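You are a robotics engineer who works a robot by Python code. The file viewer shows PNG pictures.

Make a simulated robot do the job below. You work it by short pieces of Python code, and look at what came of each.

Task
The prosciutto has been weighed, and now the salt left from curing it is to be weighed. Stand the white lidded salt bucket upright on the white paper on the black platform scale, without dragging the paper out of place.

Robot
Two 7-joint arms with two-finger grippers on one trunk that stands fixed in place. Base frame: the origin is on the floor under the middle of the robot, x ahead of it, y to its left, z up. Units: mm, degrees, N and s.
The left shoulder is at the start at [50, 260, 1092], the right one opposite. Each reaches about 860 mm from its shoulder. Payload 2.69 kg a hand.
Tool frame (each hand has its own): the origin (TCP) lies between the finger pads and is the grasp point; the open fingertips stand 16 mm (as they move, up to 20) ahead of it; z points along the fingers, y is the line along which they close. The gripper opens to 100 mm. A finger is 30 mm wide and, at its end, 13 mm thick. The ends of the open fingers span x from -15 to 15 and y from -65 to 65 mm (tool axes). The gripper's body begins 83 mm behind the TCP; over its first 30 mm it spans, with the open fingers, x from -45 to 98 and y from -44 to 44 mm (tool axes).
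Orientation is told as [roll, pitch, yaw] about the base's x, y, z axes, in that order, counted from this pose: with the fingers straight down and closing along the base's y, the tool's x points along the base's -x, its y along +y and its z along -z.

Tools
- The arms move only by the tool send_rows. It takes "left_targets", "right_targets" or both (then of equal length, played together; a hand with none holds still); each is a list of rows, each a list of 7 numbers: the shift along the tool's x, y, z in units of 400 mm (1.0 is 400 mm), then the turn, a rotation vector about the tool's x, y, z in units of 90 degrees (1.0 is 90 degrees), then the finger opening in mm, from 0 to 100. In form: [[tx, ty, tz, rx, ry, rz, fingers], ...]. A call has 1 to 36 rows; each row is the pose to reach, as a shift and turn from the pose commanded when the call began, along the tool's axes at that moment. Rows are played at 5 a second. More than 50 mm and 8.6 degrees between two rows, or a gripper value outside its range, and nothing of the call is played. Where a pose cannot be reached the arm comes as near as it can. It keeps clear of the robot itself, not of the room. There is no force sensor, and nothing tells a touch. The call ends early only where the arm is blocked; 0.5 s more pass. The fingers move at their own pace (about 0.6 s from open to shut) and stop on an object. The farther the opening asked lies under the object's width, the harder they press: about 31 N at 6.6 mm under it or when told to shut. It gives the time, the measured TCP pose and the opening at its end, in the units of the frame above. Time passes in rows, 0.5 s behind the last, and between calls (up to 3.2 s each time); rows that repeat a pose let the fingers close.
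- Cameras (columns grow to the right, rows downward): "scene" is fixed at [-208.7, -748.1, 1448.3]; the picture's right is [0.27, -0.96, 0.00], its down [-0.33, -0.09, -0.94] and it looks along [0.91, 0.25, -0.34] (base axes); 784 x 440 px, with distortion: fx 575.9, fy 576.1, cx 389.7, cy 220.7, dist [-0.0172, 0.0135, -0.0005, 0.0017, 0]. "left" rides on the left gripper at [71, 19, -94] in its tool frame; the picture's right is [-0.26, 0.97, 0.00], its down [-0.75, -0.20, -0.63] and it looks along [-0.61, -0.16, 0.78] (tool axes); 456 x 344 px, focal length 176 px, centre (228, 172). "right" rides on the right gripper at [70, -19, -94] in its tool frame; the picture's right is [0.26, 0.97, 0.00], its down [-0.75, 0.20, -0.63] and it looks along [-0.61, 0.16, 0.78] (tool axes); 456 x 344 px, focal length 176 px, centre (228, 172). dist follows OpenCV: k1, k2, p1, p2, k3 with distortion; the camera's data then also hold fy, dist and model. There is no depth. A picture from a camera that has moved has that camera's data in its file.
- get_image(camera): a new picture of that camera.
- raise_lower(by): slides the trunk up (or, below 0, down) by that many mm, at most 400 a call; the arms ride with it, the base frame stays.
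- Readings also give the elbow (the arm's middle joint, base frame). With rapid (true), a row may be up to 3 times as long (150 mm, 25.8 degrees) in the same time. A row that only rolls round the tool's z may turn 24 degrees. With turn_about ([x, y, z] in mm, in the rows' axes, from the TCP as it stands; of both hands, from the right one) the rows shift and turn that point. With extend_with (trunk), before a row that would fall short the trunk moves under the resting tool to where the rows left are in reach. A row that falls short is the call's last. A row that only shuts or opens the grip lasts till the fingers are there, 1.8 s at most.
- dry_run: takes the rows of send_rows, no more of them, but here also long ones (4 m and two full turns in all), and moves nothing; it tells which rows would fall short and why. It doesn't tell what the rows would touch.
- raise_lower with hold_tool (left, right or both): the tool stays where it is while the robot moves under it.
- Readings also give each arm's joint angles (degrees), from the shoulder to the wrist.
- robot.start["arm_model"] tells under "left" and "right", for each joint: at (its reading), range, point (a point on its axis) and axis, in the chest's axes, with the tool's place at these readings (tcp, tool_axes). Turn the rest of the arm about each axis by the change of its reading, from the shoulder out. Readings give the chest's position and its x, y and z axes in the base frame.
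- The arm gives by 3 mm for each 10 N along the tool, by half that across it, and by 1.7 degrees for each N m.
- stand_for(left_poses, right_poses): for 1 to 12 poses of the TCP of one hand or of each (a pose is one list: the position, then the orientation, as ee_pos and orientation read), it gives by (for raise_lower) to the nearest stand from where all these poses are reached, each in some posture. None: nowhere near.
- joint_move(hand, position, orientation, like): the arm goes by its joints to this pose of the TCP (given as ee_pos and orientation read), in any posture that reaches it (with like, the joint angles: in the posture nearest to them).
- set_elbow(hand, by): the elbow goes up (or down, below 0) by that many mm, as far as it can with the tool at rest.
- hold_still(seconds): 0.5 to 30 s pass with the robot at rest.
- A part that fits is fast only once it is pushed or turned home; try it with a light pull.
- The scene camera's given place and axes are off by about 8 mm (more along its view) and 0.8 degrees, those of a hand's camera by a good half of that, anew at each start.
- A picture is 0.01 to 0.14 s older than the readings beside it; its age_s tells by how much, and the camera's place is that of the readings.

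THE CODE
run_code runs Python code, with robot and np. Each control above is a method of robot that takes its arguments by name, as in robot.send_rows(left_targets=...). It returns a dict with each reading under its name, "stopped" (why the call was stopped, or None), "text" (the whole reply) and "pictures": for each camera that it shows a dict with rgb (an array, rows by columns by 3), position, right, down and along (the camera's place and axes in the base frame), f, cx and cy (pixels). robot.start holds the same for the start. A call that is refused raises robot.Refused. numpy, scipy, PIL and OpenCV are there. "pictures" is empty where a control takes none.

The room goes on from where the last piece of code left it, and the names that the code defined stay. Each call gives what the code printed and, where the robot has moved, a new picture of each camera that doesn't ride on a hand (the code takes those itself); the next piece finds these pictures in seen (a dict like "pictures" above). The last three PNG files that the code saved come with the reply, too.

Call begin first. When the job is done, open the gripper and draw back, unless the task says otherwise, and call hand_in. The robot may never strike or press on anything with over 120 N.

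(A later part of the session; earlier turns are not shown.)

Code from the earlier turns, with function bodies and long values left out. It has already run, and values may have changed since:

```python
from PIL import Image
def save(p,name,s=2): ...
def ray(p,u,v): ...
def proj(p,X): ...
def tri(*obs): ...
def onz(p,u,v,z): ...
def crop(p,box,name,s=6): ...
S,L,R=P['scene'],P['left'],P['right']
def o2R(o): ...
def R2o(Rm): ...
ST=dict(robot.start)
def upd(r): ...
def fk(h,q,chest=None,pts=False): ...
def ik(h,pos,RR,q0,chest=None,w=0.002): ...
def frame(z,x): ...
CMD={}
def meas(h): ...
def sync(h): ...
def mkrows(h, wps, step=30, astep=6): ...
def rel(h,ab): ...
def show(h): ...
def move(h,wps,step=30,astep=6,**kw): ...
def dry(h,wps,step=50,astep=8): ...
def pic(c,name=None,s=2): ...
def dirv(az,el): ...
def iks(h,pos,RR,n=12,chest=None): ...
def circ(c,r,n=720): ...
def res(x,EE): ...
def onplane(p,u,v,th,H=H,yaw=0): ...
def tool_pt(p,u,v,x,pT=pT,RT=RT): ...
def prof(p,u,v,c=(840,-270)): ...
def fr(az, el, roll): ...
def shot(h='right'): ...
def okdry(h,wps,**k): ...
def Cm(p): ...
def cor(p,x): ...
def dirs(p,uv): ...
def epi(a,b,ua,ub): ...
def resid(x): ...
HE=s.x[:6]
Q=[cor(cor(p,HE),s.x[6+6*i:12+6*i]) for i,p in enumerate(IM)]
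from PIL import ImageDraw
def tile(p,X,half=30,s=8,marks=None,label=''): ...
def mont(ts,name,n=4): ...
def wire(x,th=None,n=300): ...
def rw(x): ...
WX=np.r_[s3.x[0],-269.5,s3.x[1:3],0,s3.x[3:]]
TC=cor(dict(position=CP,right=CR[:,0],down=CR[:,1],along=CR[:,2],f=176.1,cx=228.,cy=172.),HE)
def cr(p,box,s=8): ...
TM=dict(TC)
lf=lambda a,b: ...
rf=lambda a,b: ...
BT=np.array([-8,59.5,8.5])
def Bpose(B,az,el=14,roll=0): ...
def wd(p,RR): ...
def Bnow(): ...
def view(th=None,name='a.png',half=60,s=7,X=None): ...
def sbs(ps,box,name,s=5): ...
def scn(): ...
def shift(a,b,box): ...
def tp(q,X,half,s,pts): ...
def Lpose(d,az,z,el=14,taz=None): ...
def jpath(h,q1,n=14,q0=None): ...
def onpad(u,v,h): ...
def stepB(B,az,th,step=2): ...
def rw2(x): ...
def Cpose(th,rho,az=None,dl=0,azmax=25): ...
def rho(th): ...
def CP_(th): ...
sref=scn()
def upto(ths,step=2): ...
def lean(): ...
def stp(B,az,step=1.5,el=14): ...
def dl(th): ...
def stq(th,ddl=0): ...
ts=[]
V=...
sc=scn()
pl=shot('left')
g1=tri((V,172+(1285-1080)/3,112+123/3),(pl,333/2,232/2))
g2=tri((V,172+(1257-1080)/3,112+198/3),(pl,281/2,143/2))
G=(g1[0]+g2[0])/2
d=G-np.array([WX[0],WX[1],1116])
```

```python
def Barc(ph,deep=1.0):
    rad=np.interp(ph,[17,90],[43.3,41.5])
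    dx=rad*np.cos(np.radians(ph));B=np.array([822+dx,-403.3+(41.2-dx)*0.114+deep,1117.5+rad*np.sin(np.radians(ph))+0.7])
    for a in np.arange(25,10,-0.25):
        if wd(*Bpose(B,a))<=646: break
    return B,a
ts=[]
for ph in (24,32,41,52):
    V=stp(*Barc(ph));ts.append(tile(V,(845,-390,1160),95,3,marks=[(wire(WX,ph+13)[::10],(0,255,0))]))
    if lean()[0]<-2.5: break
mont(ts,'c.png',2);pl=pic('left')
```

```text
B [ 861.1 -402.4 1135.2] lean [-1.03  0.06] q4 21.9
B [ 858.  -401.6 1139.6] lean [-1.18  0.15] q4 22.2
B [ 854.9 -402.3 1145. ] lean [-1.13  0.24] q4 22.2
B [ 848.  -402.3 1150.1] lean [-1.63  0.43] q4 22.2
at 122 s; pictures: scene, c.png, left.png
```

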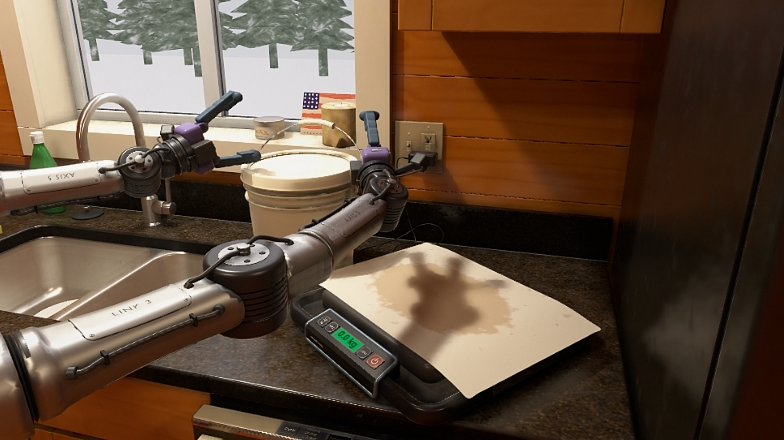

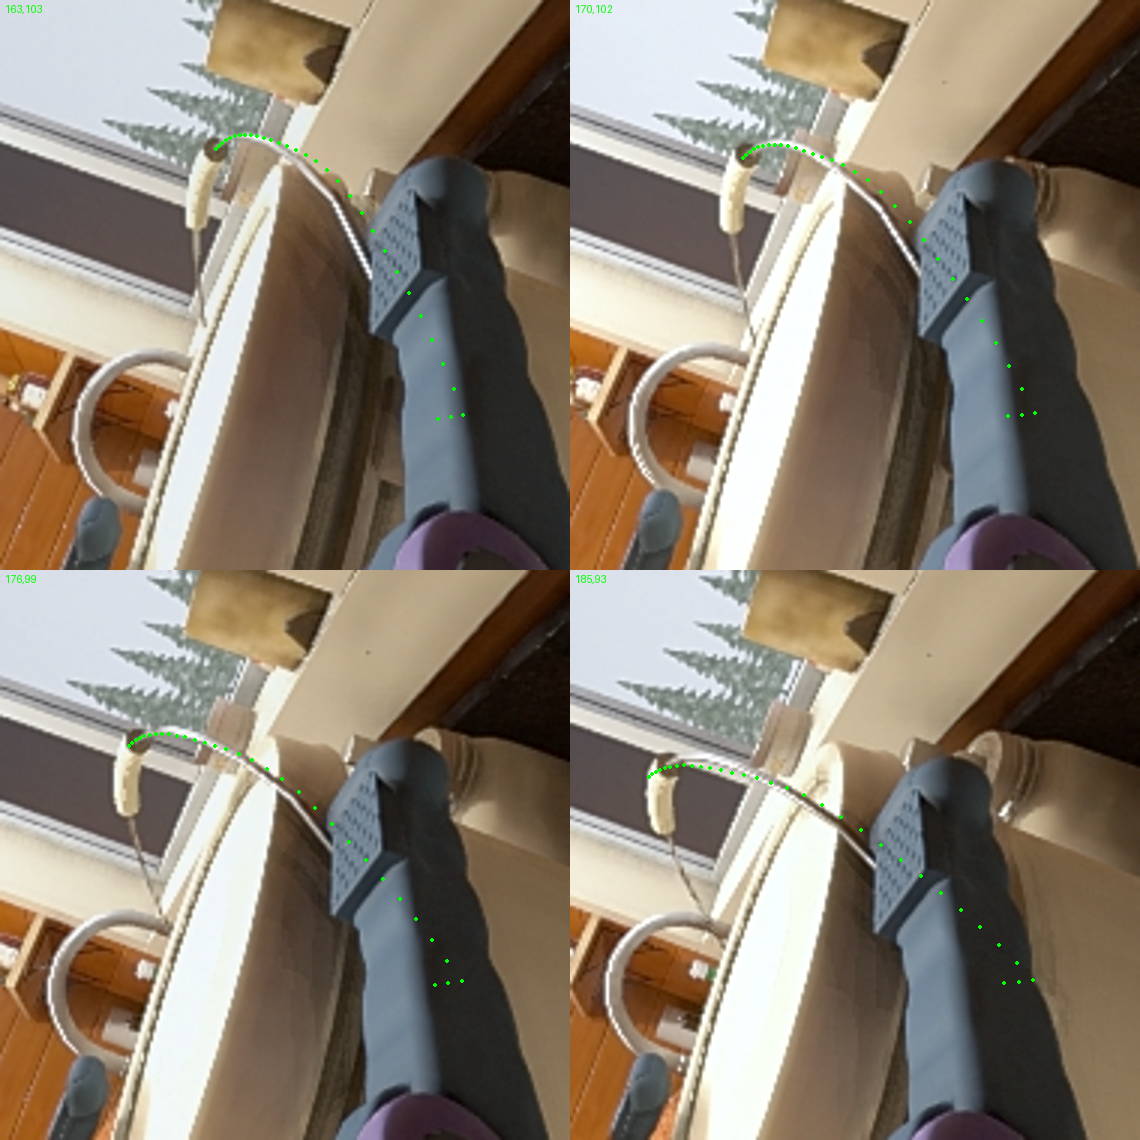

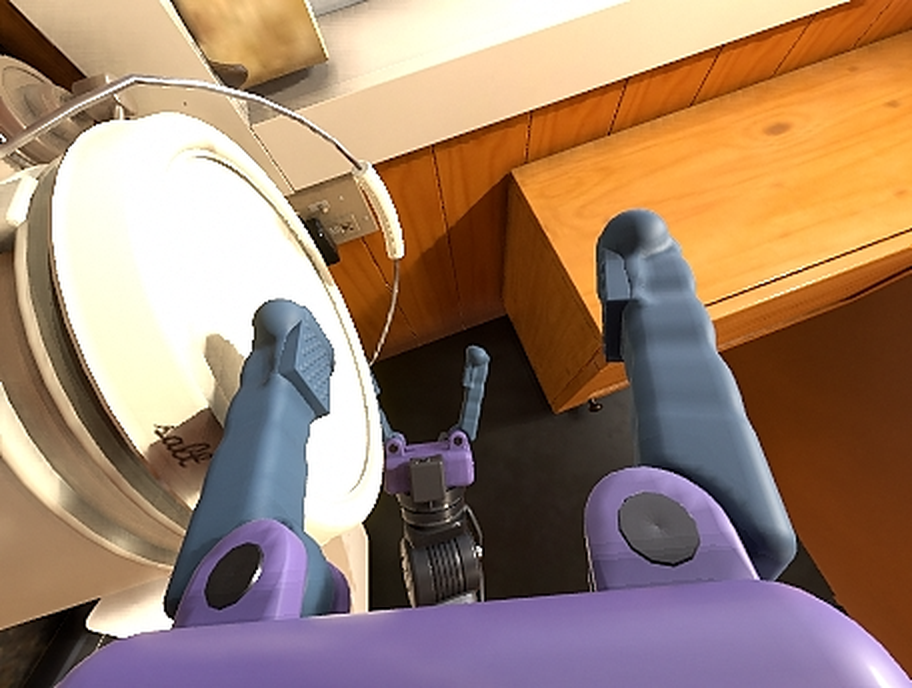

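```python
ts=[]
for ph in (63,75):
    V=stp(*Barc(ph,0.5));ts.append(tile(V,(835,-380,1170),105,3,marks=[(wire(WX,ph+10)[::10],(0,255,0))]))
    if lean()[0]<-3.5: break
mont(ts,'c.png',2);pl=pic('left')
```

```text
B [ 842.1 -402.5 1156.2] lean [-1.6   0.52] q4 26.8
B [ 831.2 -400.4 1158.1] lean [-1.58  0.52] q4 34.5
at 125 s; pictures: scene, c.png, left.png
```

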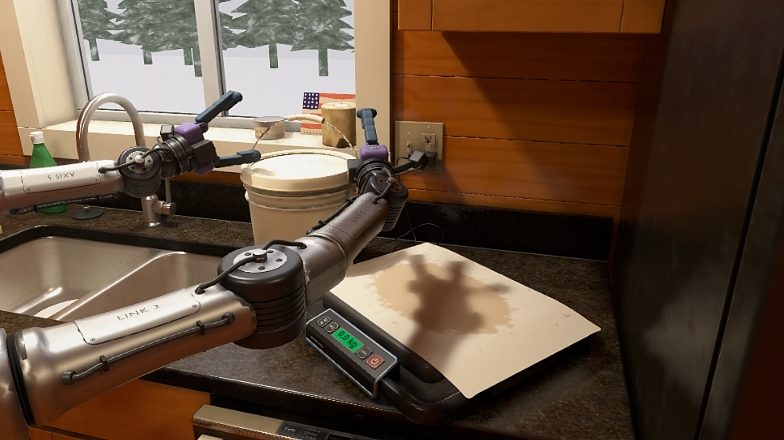

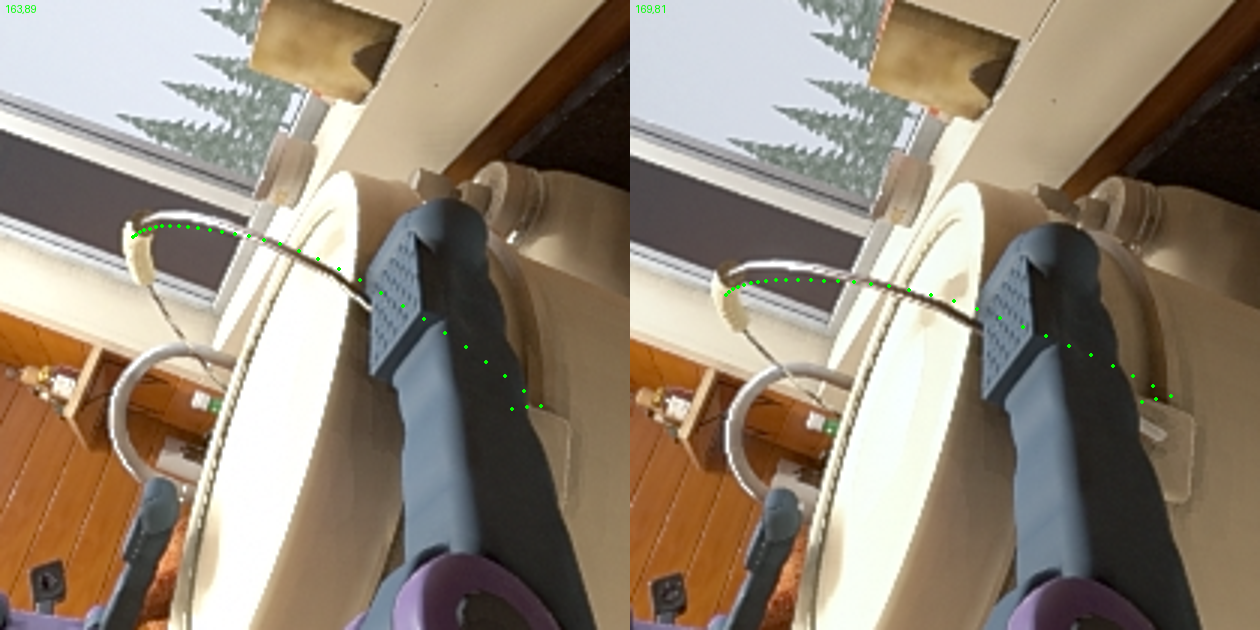

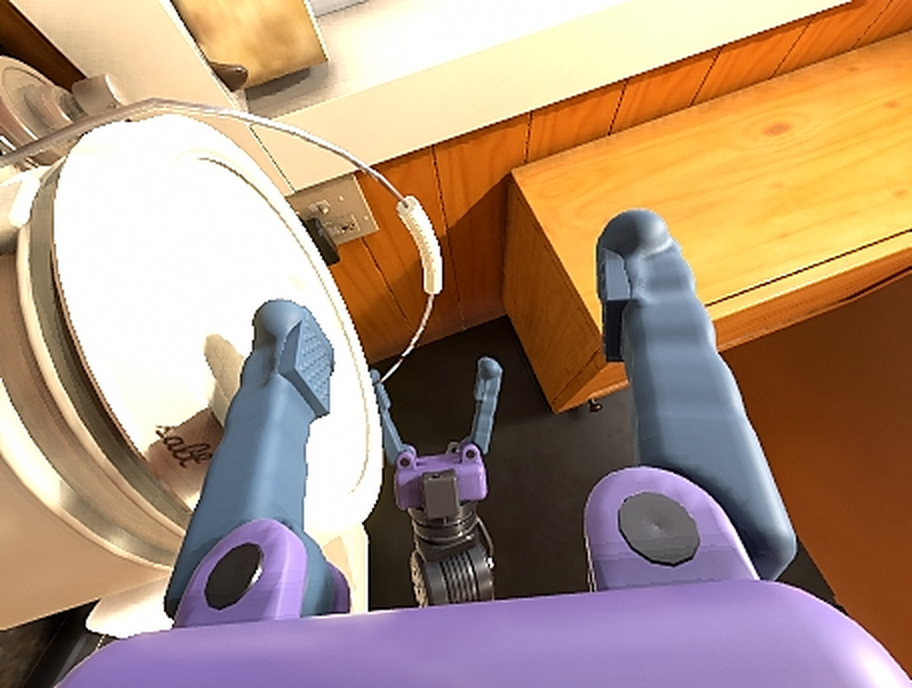

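```python
ts=[]
for ph in (88,100):
    V=stp(*Barc(ph,0.0));ts.append(tile(V,(825,-370,1170),115,3))
    r=upd(robot.hold_still(seconds=1))
    pl=shot('left');ts.append(np.array(Image.fromarray(pl['rgb']).crop((50,30,280,260)).resize((690,690),Image.BICUBIC)))
mont(ts,'c.png',2)
```

```text
B [ 822.6 -399.4 1160.2] lean [-1.59  0.53] q4 40.1
B [ 813.7 -399.  1157.5] lean [-1.56  0.5 ] q4 45.3
at 130 s; pictures: scene, c.png
```

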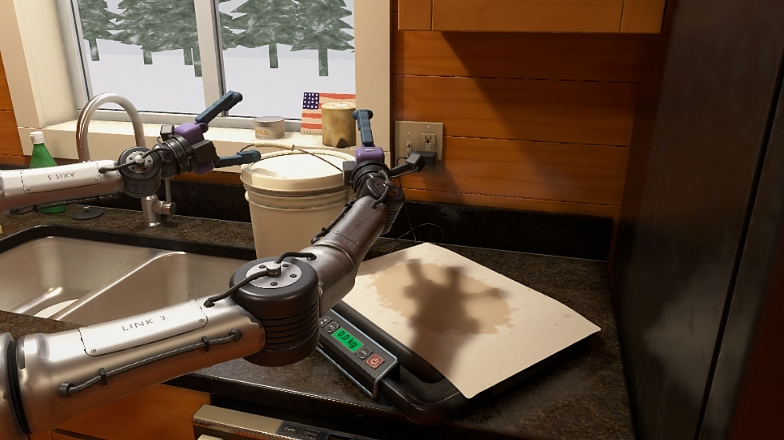

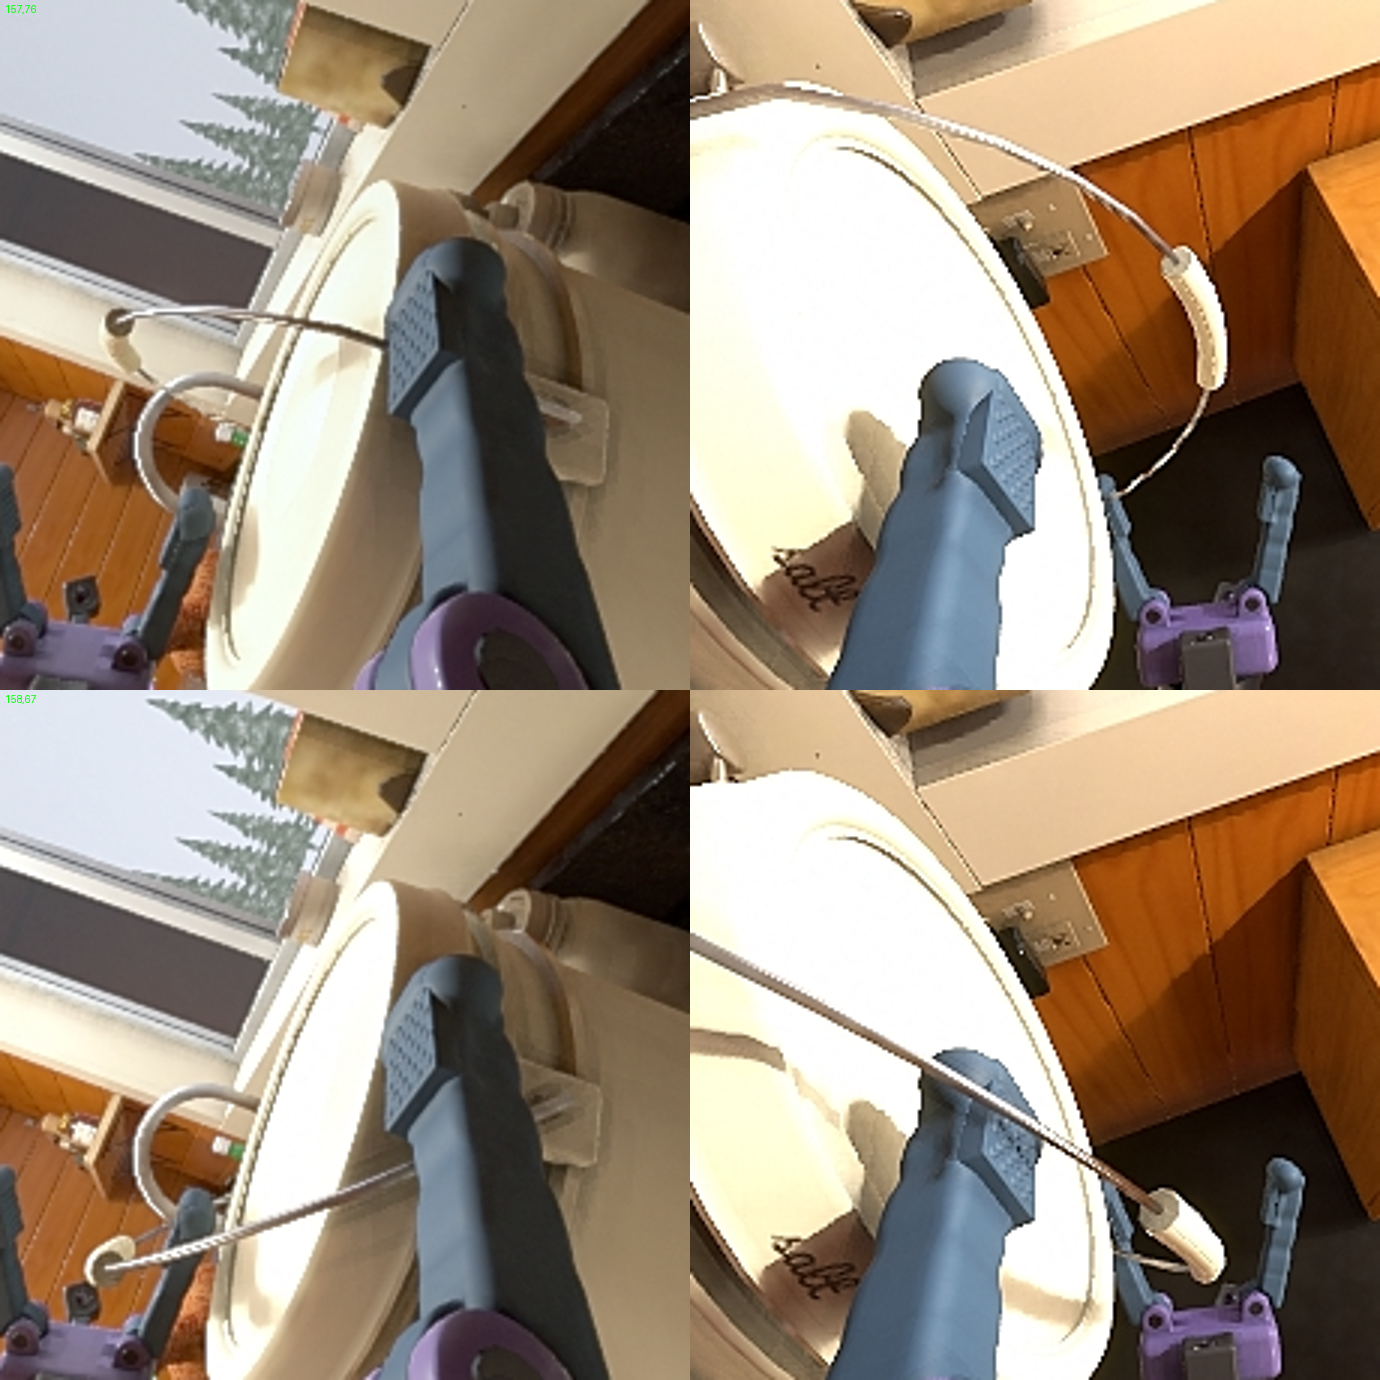

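```python
VV=[]
for wp in ([(*Bpose((810,-430,1158),25),None),(*Bpose((790,-440,1175),18),None)],[((700,-420,1235),fr(10,0,0),None)],[((640,-340,1235),fr(0,0,0),None)],[((640,-310,1235),fr(-4,-5,45),None)]):
    if okdry('right',wp): r=move('right',wp,step=15);VV.append(cor(shot(),HE))
XG=(742,-258,1210)
mont([tile(q,XG,75,4,label=str(i)) for i,q in enumerate(VV)],'a.png',2);print(lean())
```

```text
err [ 0.7 -0.8  0. ] rot [-0.1 -0.   0.1]
right pos [771.6, -455.4, 1230.7] ori [-104.0, 0.1, 108.1] open 99.9 q [89.4, 53.0, -81.6, 55.9, 23.2, 17.2, -25.3] elbow [265.1, -511.9, 1151.5] chest z 1146.3
err [-0.5 -1.2 -0.3] rot [0.1 0.1 0. ]
right pos [699.5, -421.2, 1234.7] ori [-89.9, -0.1, 100.0] open 99.9 q [116.0, 65.2, -110.2, 87.6, 30.9, -11.6, -20.9] elbow [193.1, -552.0, 1207.3] chest z 1146.3
err [-0.5 -1.1 -0.2] rot [ 0.1 -0.2 -0. ]
right pos [639.5, -341.1, 1234.8] ori [-90.2, -0.1, 90.0] open 99.9 q [108.1, 65.4, -96.0, 110.6, 17.7, -46.0, -9.9] elbow [199.1, -554.3, 1192.4] chest z 1143.5
err [ 0.6 -1.6  0.6] rot [-0.2  0.  -0. ]
right pos [640.6, -311.6, 1235.6] ori [-82.9, 45.0, 91.0] open 99.9 q [121.2, 57.9, -109.0, 110.4, 25.2, -54.4, -51.1] elbow [213.6, -528.6, 1237.7] chest z 1143.1
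Traceback (most recent call last):
  File "code54", line 5, in <module>
    mont([tile(q,XG,75,4,label=str(i)) for i,q in enumerate(VV)],'a.png',2);print(lean())
                                                                                  ~~~~^^
  File "code48", line 1, in lean
    def lean(): return shift(sref,scn(),(238,168,275,215))[0]
                       ~~~~~~~~~~~~~~~~~~~~~~~~~~~~~~~~~~~^^^
TypeError: 'NoneType' object is not subscriptable
at 137 s; pictures: scene, a.png
```

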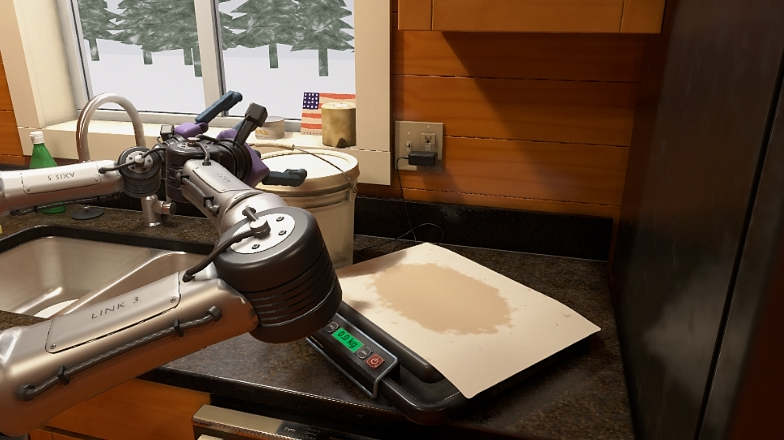

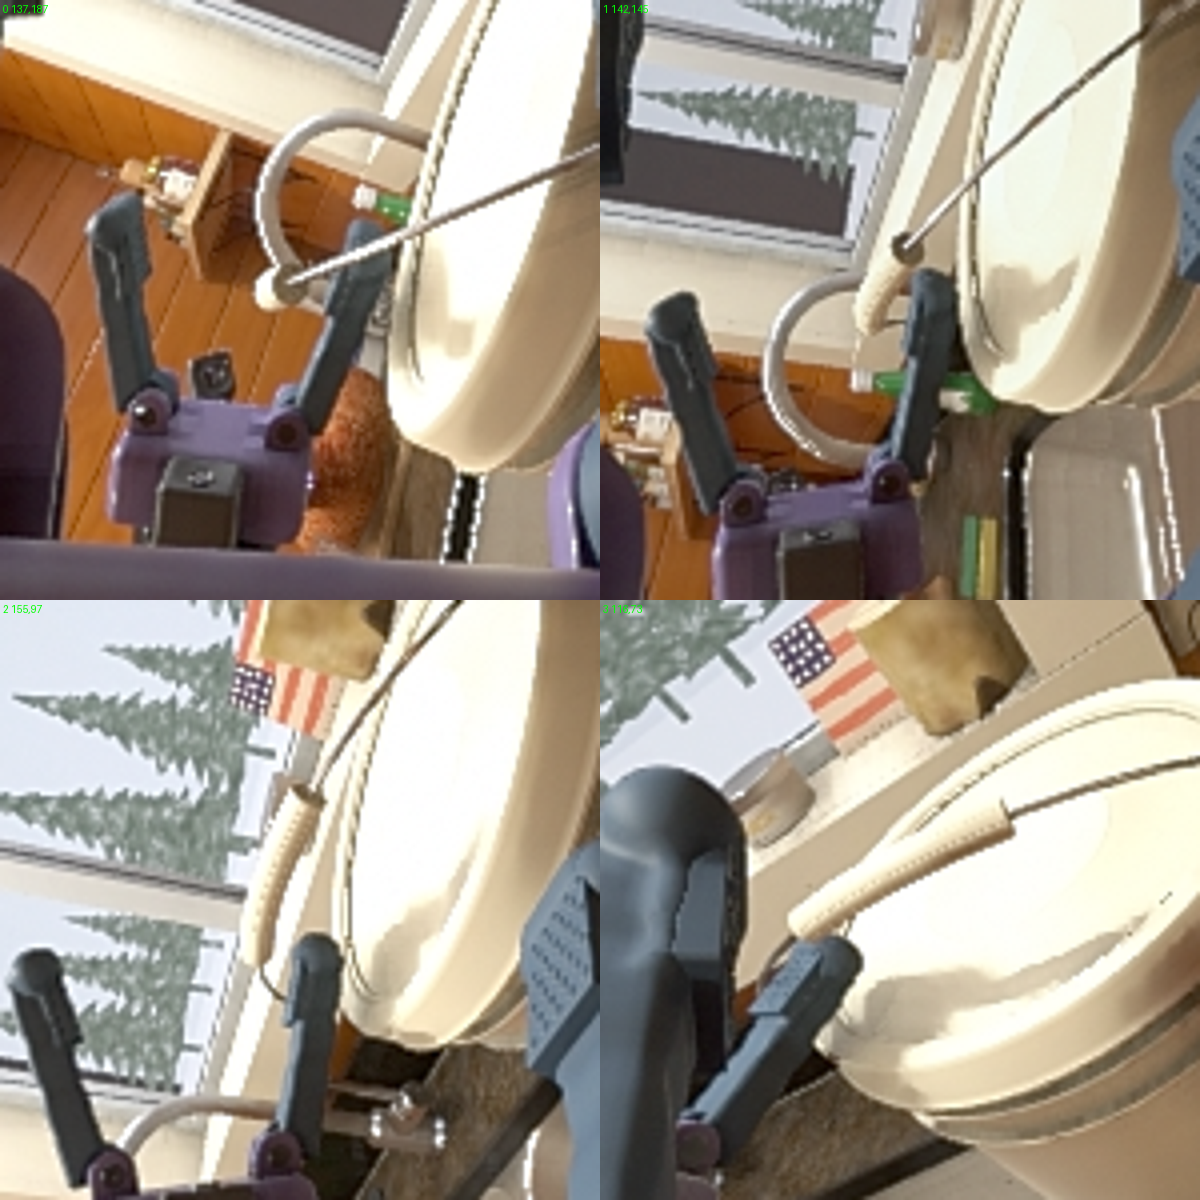

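```python
gR=tri(*[(q,*tp(q,XG,75,4,[a])[0]) for q,a in zip(VV,[(289,284),(307,248),(310,193),(408,214)])])
gL=tri(*[(q,*tp(q,XG,75,4,[a])[0]) for q,a in zip(VV[1:],[(272,328),(260,360),(197,323)])])
print(gR,gL);dg=gL[0]-gR[0];print(np.degrees(np.arctan2(dg[1],dg[0]))-90,np.linalg.norm(dg),(gR[0]+gL[0])/2)
print('dia',40/4/176*np.linalg.norm(gR[0]-VV[3]['position'])*np.cos(np.arctan(45/176))**1.5)
save(VV[3],'a.png',3)
ts=[]
for q in VV:
    im=Image.fromarray(q['rgb']).resize((912,688),Image.BICUBIC);dr=ImageDraw.Draw(im)
    for a,b in proj(q,circ((833,-271,1163),116,140))*2: dr.ellipse((a-1,b-1,a+1,b+1),fill=(255,0,0))
    ts.append(np.array(im))
mont(ts,'b.png',2)
```

```text
(array([ 739.3, -302.6, 1218. ]), [0.1, 0.6, 0.2, 0.5]) (array([ 746.5, -222.5, 1218. ]), [1.8, 1.2, 3.0])
-5.1363784924277525 80.42294448725441 [ 742.9  -262.55 1218.  ]
dia 11.36002477365294
at 137 s; pictures: a.png, b.png
```

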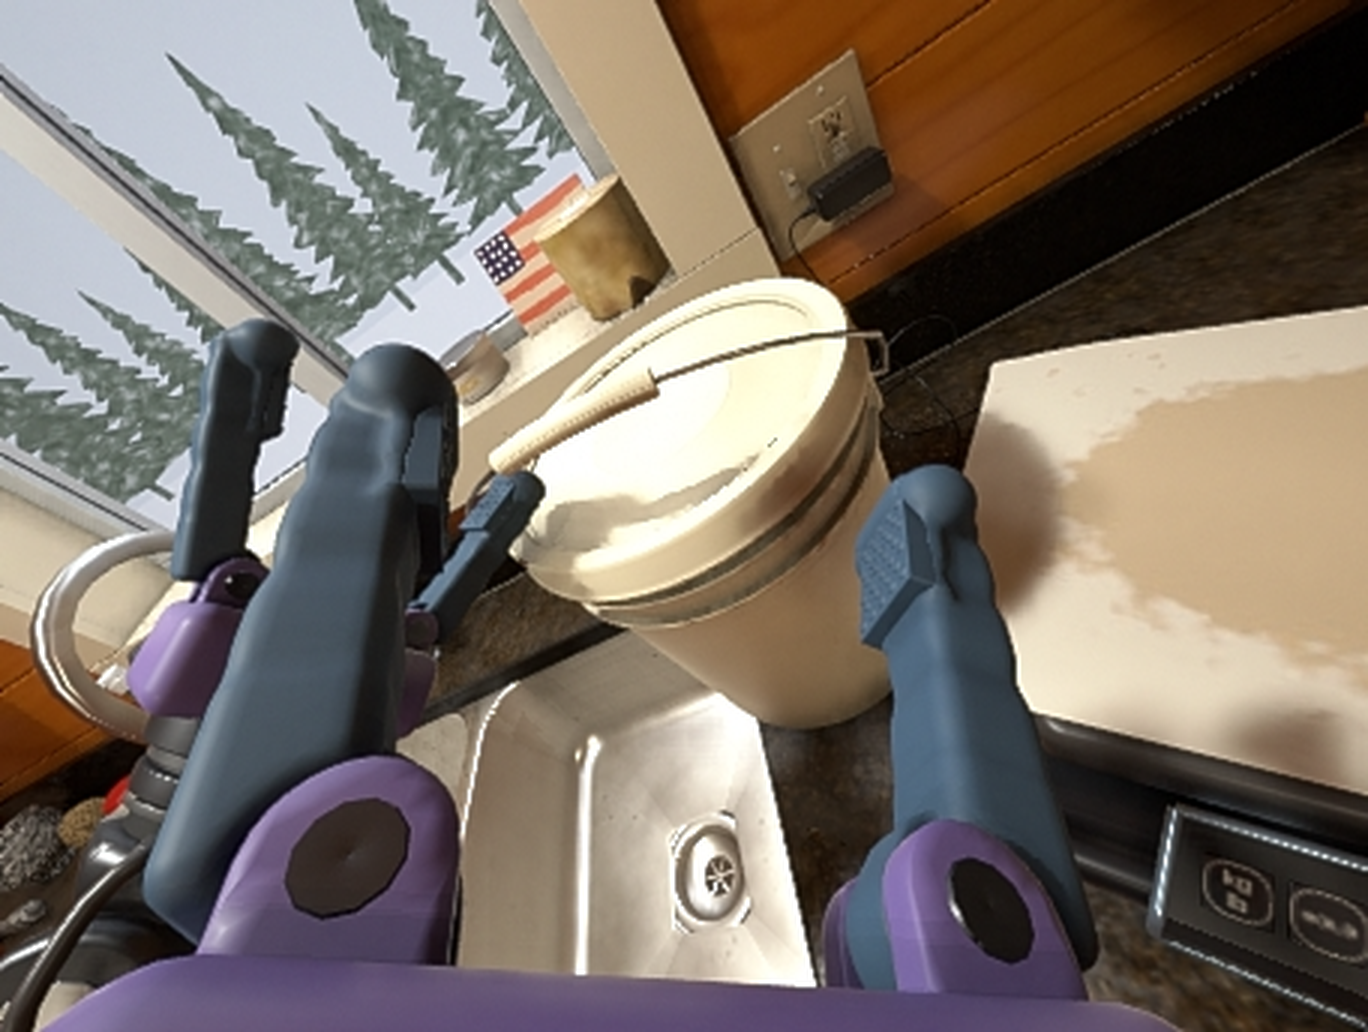

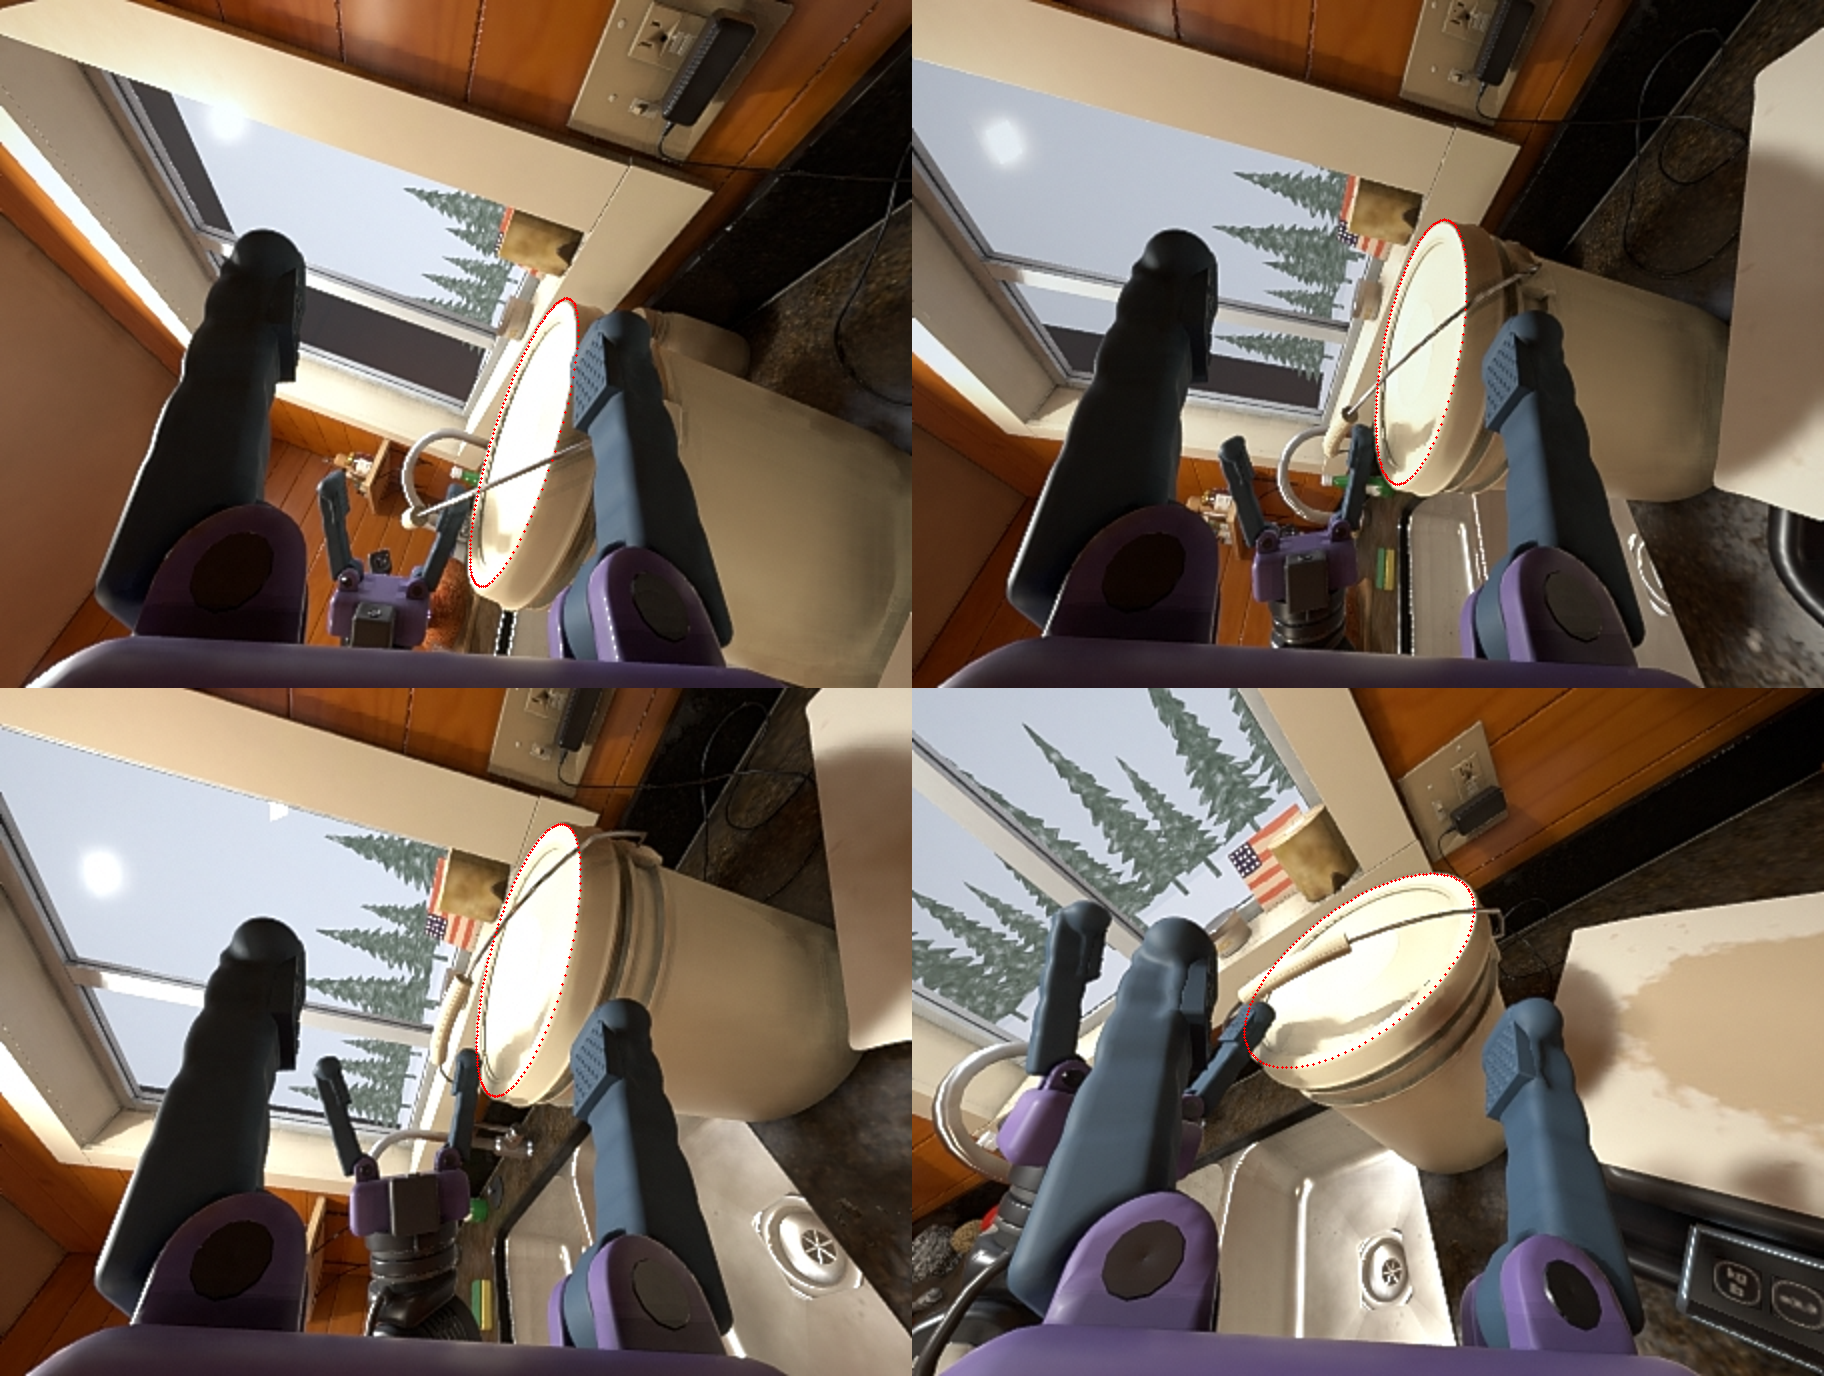

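```python
print('ear',tri((VV[1],(1525-912)/2,277/2),(VV[2],641/2,(853-688)/2),(VV[3],884/3,371/3)))
print('cabinet front-left-bottom',tri((S,399,29),(dict(pl),0,0))[0] if False else [ (x,(lambda o,d:(o+d*(x-o[0])/d[0]).round())(*ray(S,399,29)).tolist()) for x in (750,790,830)])
print('cab wall corner',(lambda o,d:(o+d*(1120-o[0])/d[0]).round())(*ray(S,443,33)))
for nm,u,v in (('A',307.5,278.5),('B',427,242.5),('C',600.5,329),('D',468.5,398.5),('stain',441,297)): print(nm,onz(S,u,v,962))
print('C',onz(Q[1],373,276,962),onz(Q[0],26.5,167.5,962),'D',onz(Q[0],69.5,104.5,962))
wp=[((660,-285,1224),fr(4,0,0),45)]
if okdry('right',wp): r=move('right',wp,step=15)
V=cor(shot(),HE);save(V,'right.png',3);pl=pic('left')
```

```text
ear (array([ 802.8, -390.5, 1124. ]), [3.4, 5.6, 3.2])
cabinet front-left-bottom [(750, [750.0, -498.0, 1423.0]), (790, [790.0, -488.0, 1422.0]), (830, [830.0, -478.0, 1421.0])]
cab wall corner [1120. -503. 1405.]
A [ 725.2 -323.9  962. ]
B [ 969.7 -509.   962. ]
C [ 676.5 -860.3  962. ]
D [ 439.5 -678.2  962. ]
stain [ 718.4 -588.3  962. ]
C [ 679.2 -857.3  962. ] [ 681.  -858.5  962. ] D [ 444.5 -676.8  962. ]
err [ 0.4 -0.1 -1.3] rot [ 0.2 -0.1 -0.2]
right pos [660.4, -285.1, 1222.7] ori [-90.1, -0.2, 93.8] open 44.2 q [105.4, 58.0, -94.9, 107.6, 15.3, -46.2, -7.1] elbow [235.2, -530.5, 1190.5] chest z 1141.2
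at 139 s; pictures: scene, right.png, left.png
```

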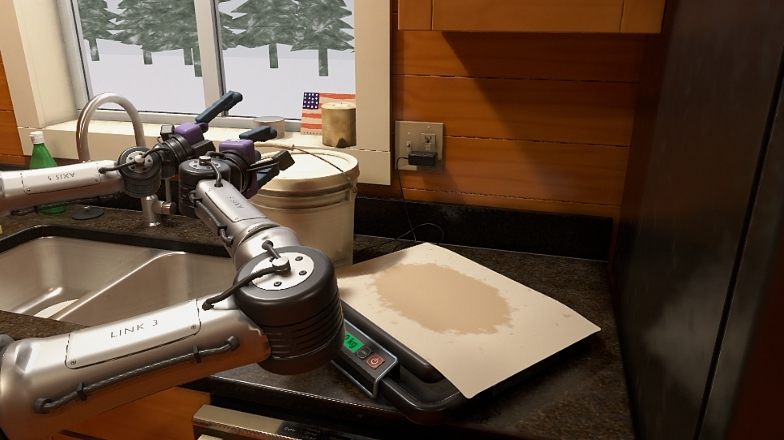

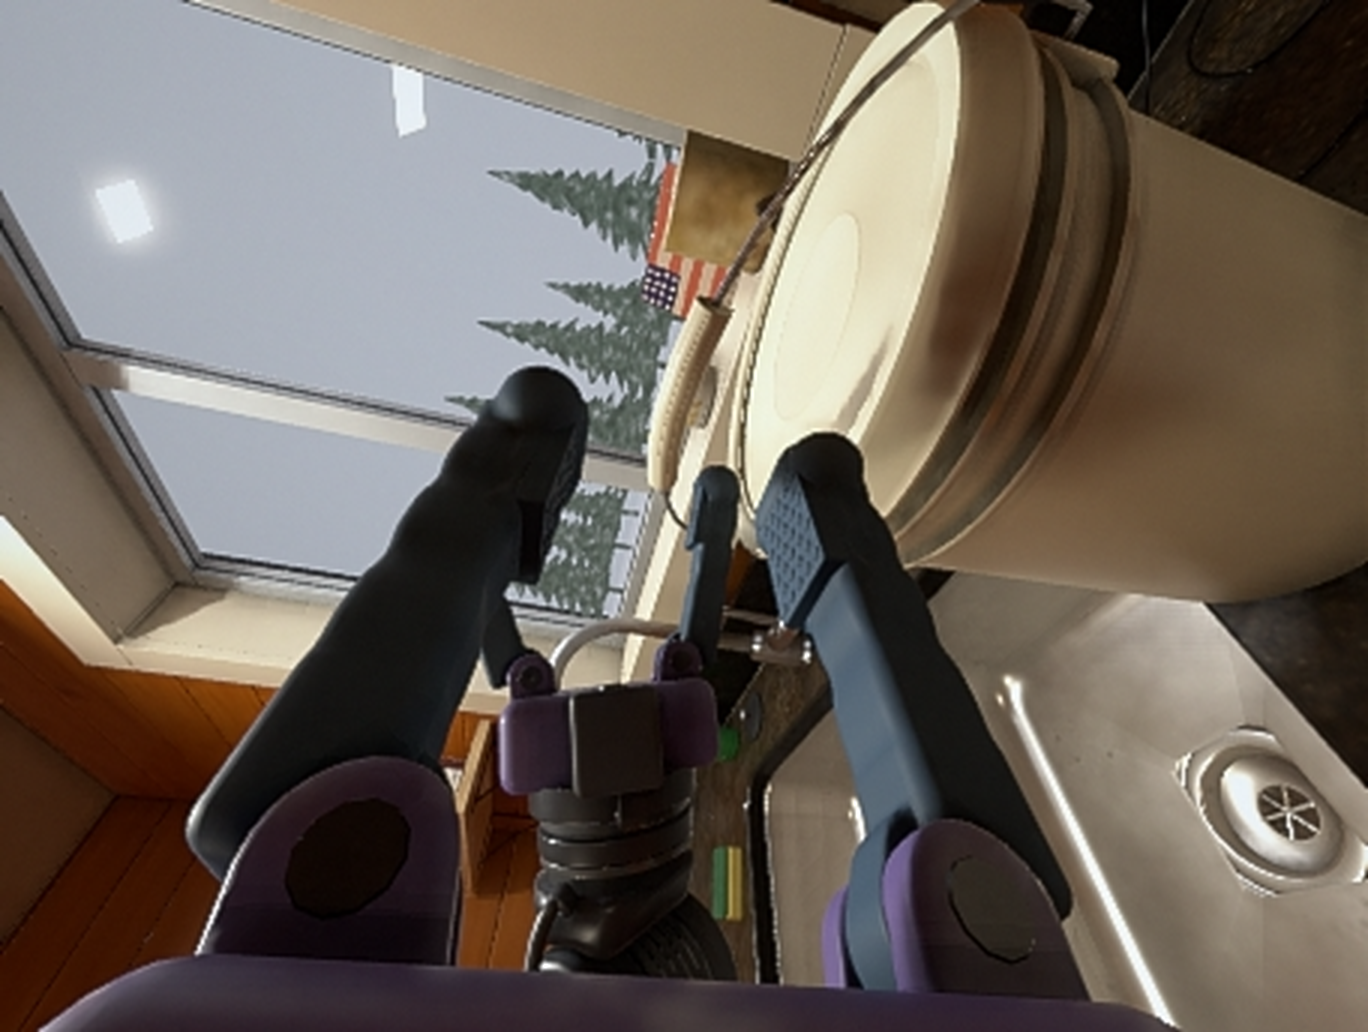

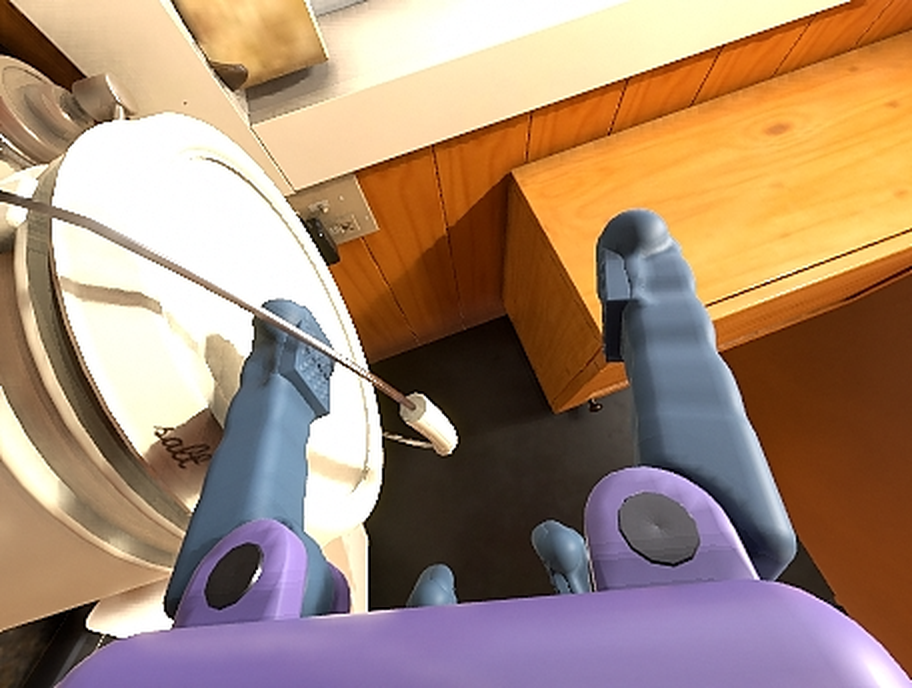

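```python
gR=tri((V,713/3,305/3),*[(q,*tp(q,XG,75,4,[a])[0]) for q,a in zip(VV,[(289,284),(307,248),(310,193),(408,214)])])
gL=tri((V,660/3,487/3),(pl if 0 else VV[1],*tp(VV[1],XG,75,4,[(272,328)])[0]),*[(q,*tp(q,XG,75,4,[a])[0]) for q,a in zip(VV[2:],[(260,360),(197,323)])])
print(gR,gL)
o,d=ray(V,672/3,403/3);print('mid',(o+d*(-262-o[1])/d[1]).round(1))
print('pad rear',tri((TM,538/3,582/3),(TC,826/3,560/3)),tri((TM,548/3,500/3),(TC,826/3,560/3)),'pad front',tri((TM,566/3,425/3),(TC,800/3,476/3)))
wp=[((715,-263.5,1223.5),fr(2,0,0),45),((744,-262,1223.5),fr(2,0,0),45)]
if okdry('right',wp):
    r=move('right',wp[:1],step=10);r=move('right',wp[1:],step=6)
V=cor(shot(),HE);save(V,'right.png',3);pl=pic('left')
```

```text
(array([ 739.5, -302. , 1218. ]), [1.2, 0.1, 0.6, 0.5, 0.8]) (array([ 746.7, -221.2, 1217.9]), [1.9, 1.6, 1.2, 3.3])
mid [ 742.5 -262.  1222.5]
pad rear (array([ 16.8,  20.8, -36.4]), [5.6, 5.6]) (array([ 12. ,  25. , -21.8]), [0.6, 0.6]) pad front (array([ 8.7, 27. ,  9.3]), [0.1, 0.1])
err [-0.4  1.2 -0.9] rot [-0.   0.1  0.1]
right pos [714.6, -262.3, 1222.6] ori [-89.9, 0.0, 92.1] open 44.2 q [103.2, 48.0, -95.0, 95.5, 13.3, -45.5, -5.6] elbow [278.2, -491.9, 1195.5] chest z 1144.9
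err [0.4 0.  0.8] rot [0.1 0.1 0.1]
right pos [744.4, -262.0, 1224.3] ori [-89.9, -0.1, 92.1] open 44.2 q [102.3, 44.2, -94.6, 87.9, 13.6, -41.7, -6.5] elbow [293.4, -478.3, 1196.0] chest z 1144.9
at 142 s; pictures: scene, right.png, left.png
```

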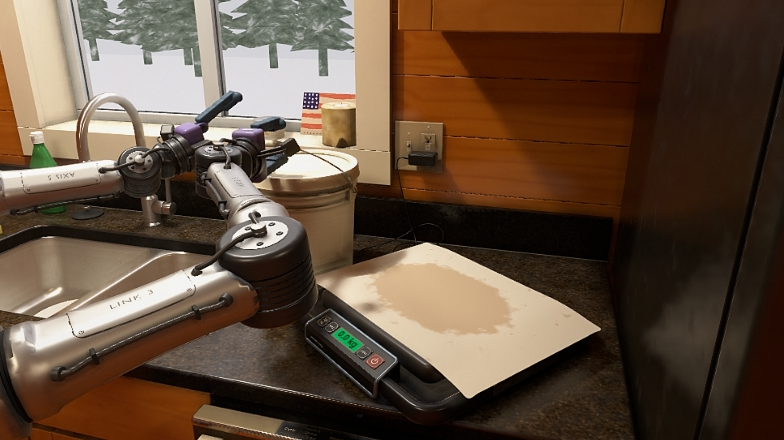

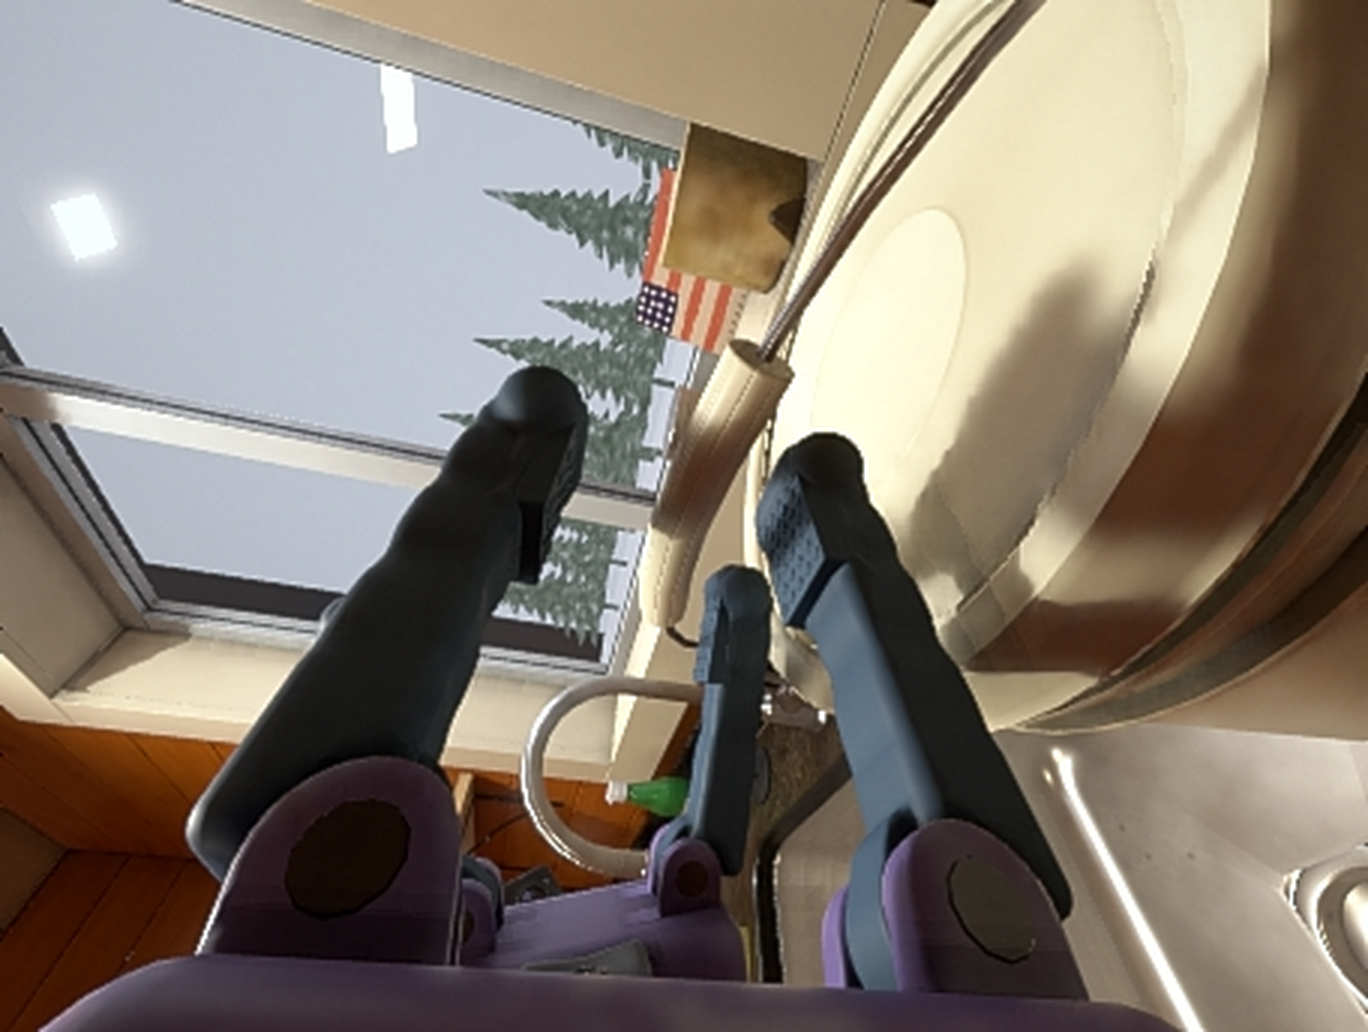

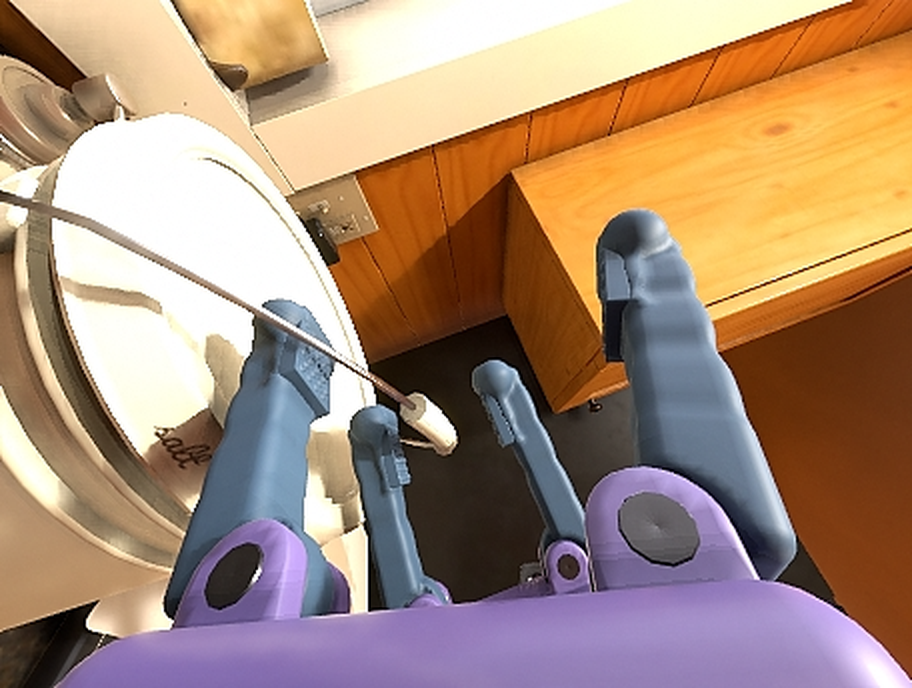

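```python
r=move('right',[((749,-262,1223),fr(2,0,0),45),(None,None,20),(None,None,20),(None,None,20)],step=3)
V=cor(shot(),HE);crop(V,(160,90,320,230),'a.png',6);pl=shot('left');crop(pl,(140,140,300,280),'b.png',6)
```

```text
err [-0.3  0.   0.4] rot [0.1 0.  0.1]
right pos [748.7, -262.0, 1223.4] ori [-90.0, -0.1, 92.1] open 19.4 q [103.2, 43.4, -96.1, 86.5, 13.6, -40.9, -5.5] elbow [299.0, -472.7, 1198.4] chest z 1143.3
at 144 s; pictures: scene, a.png, b.png
```

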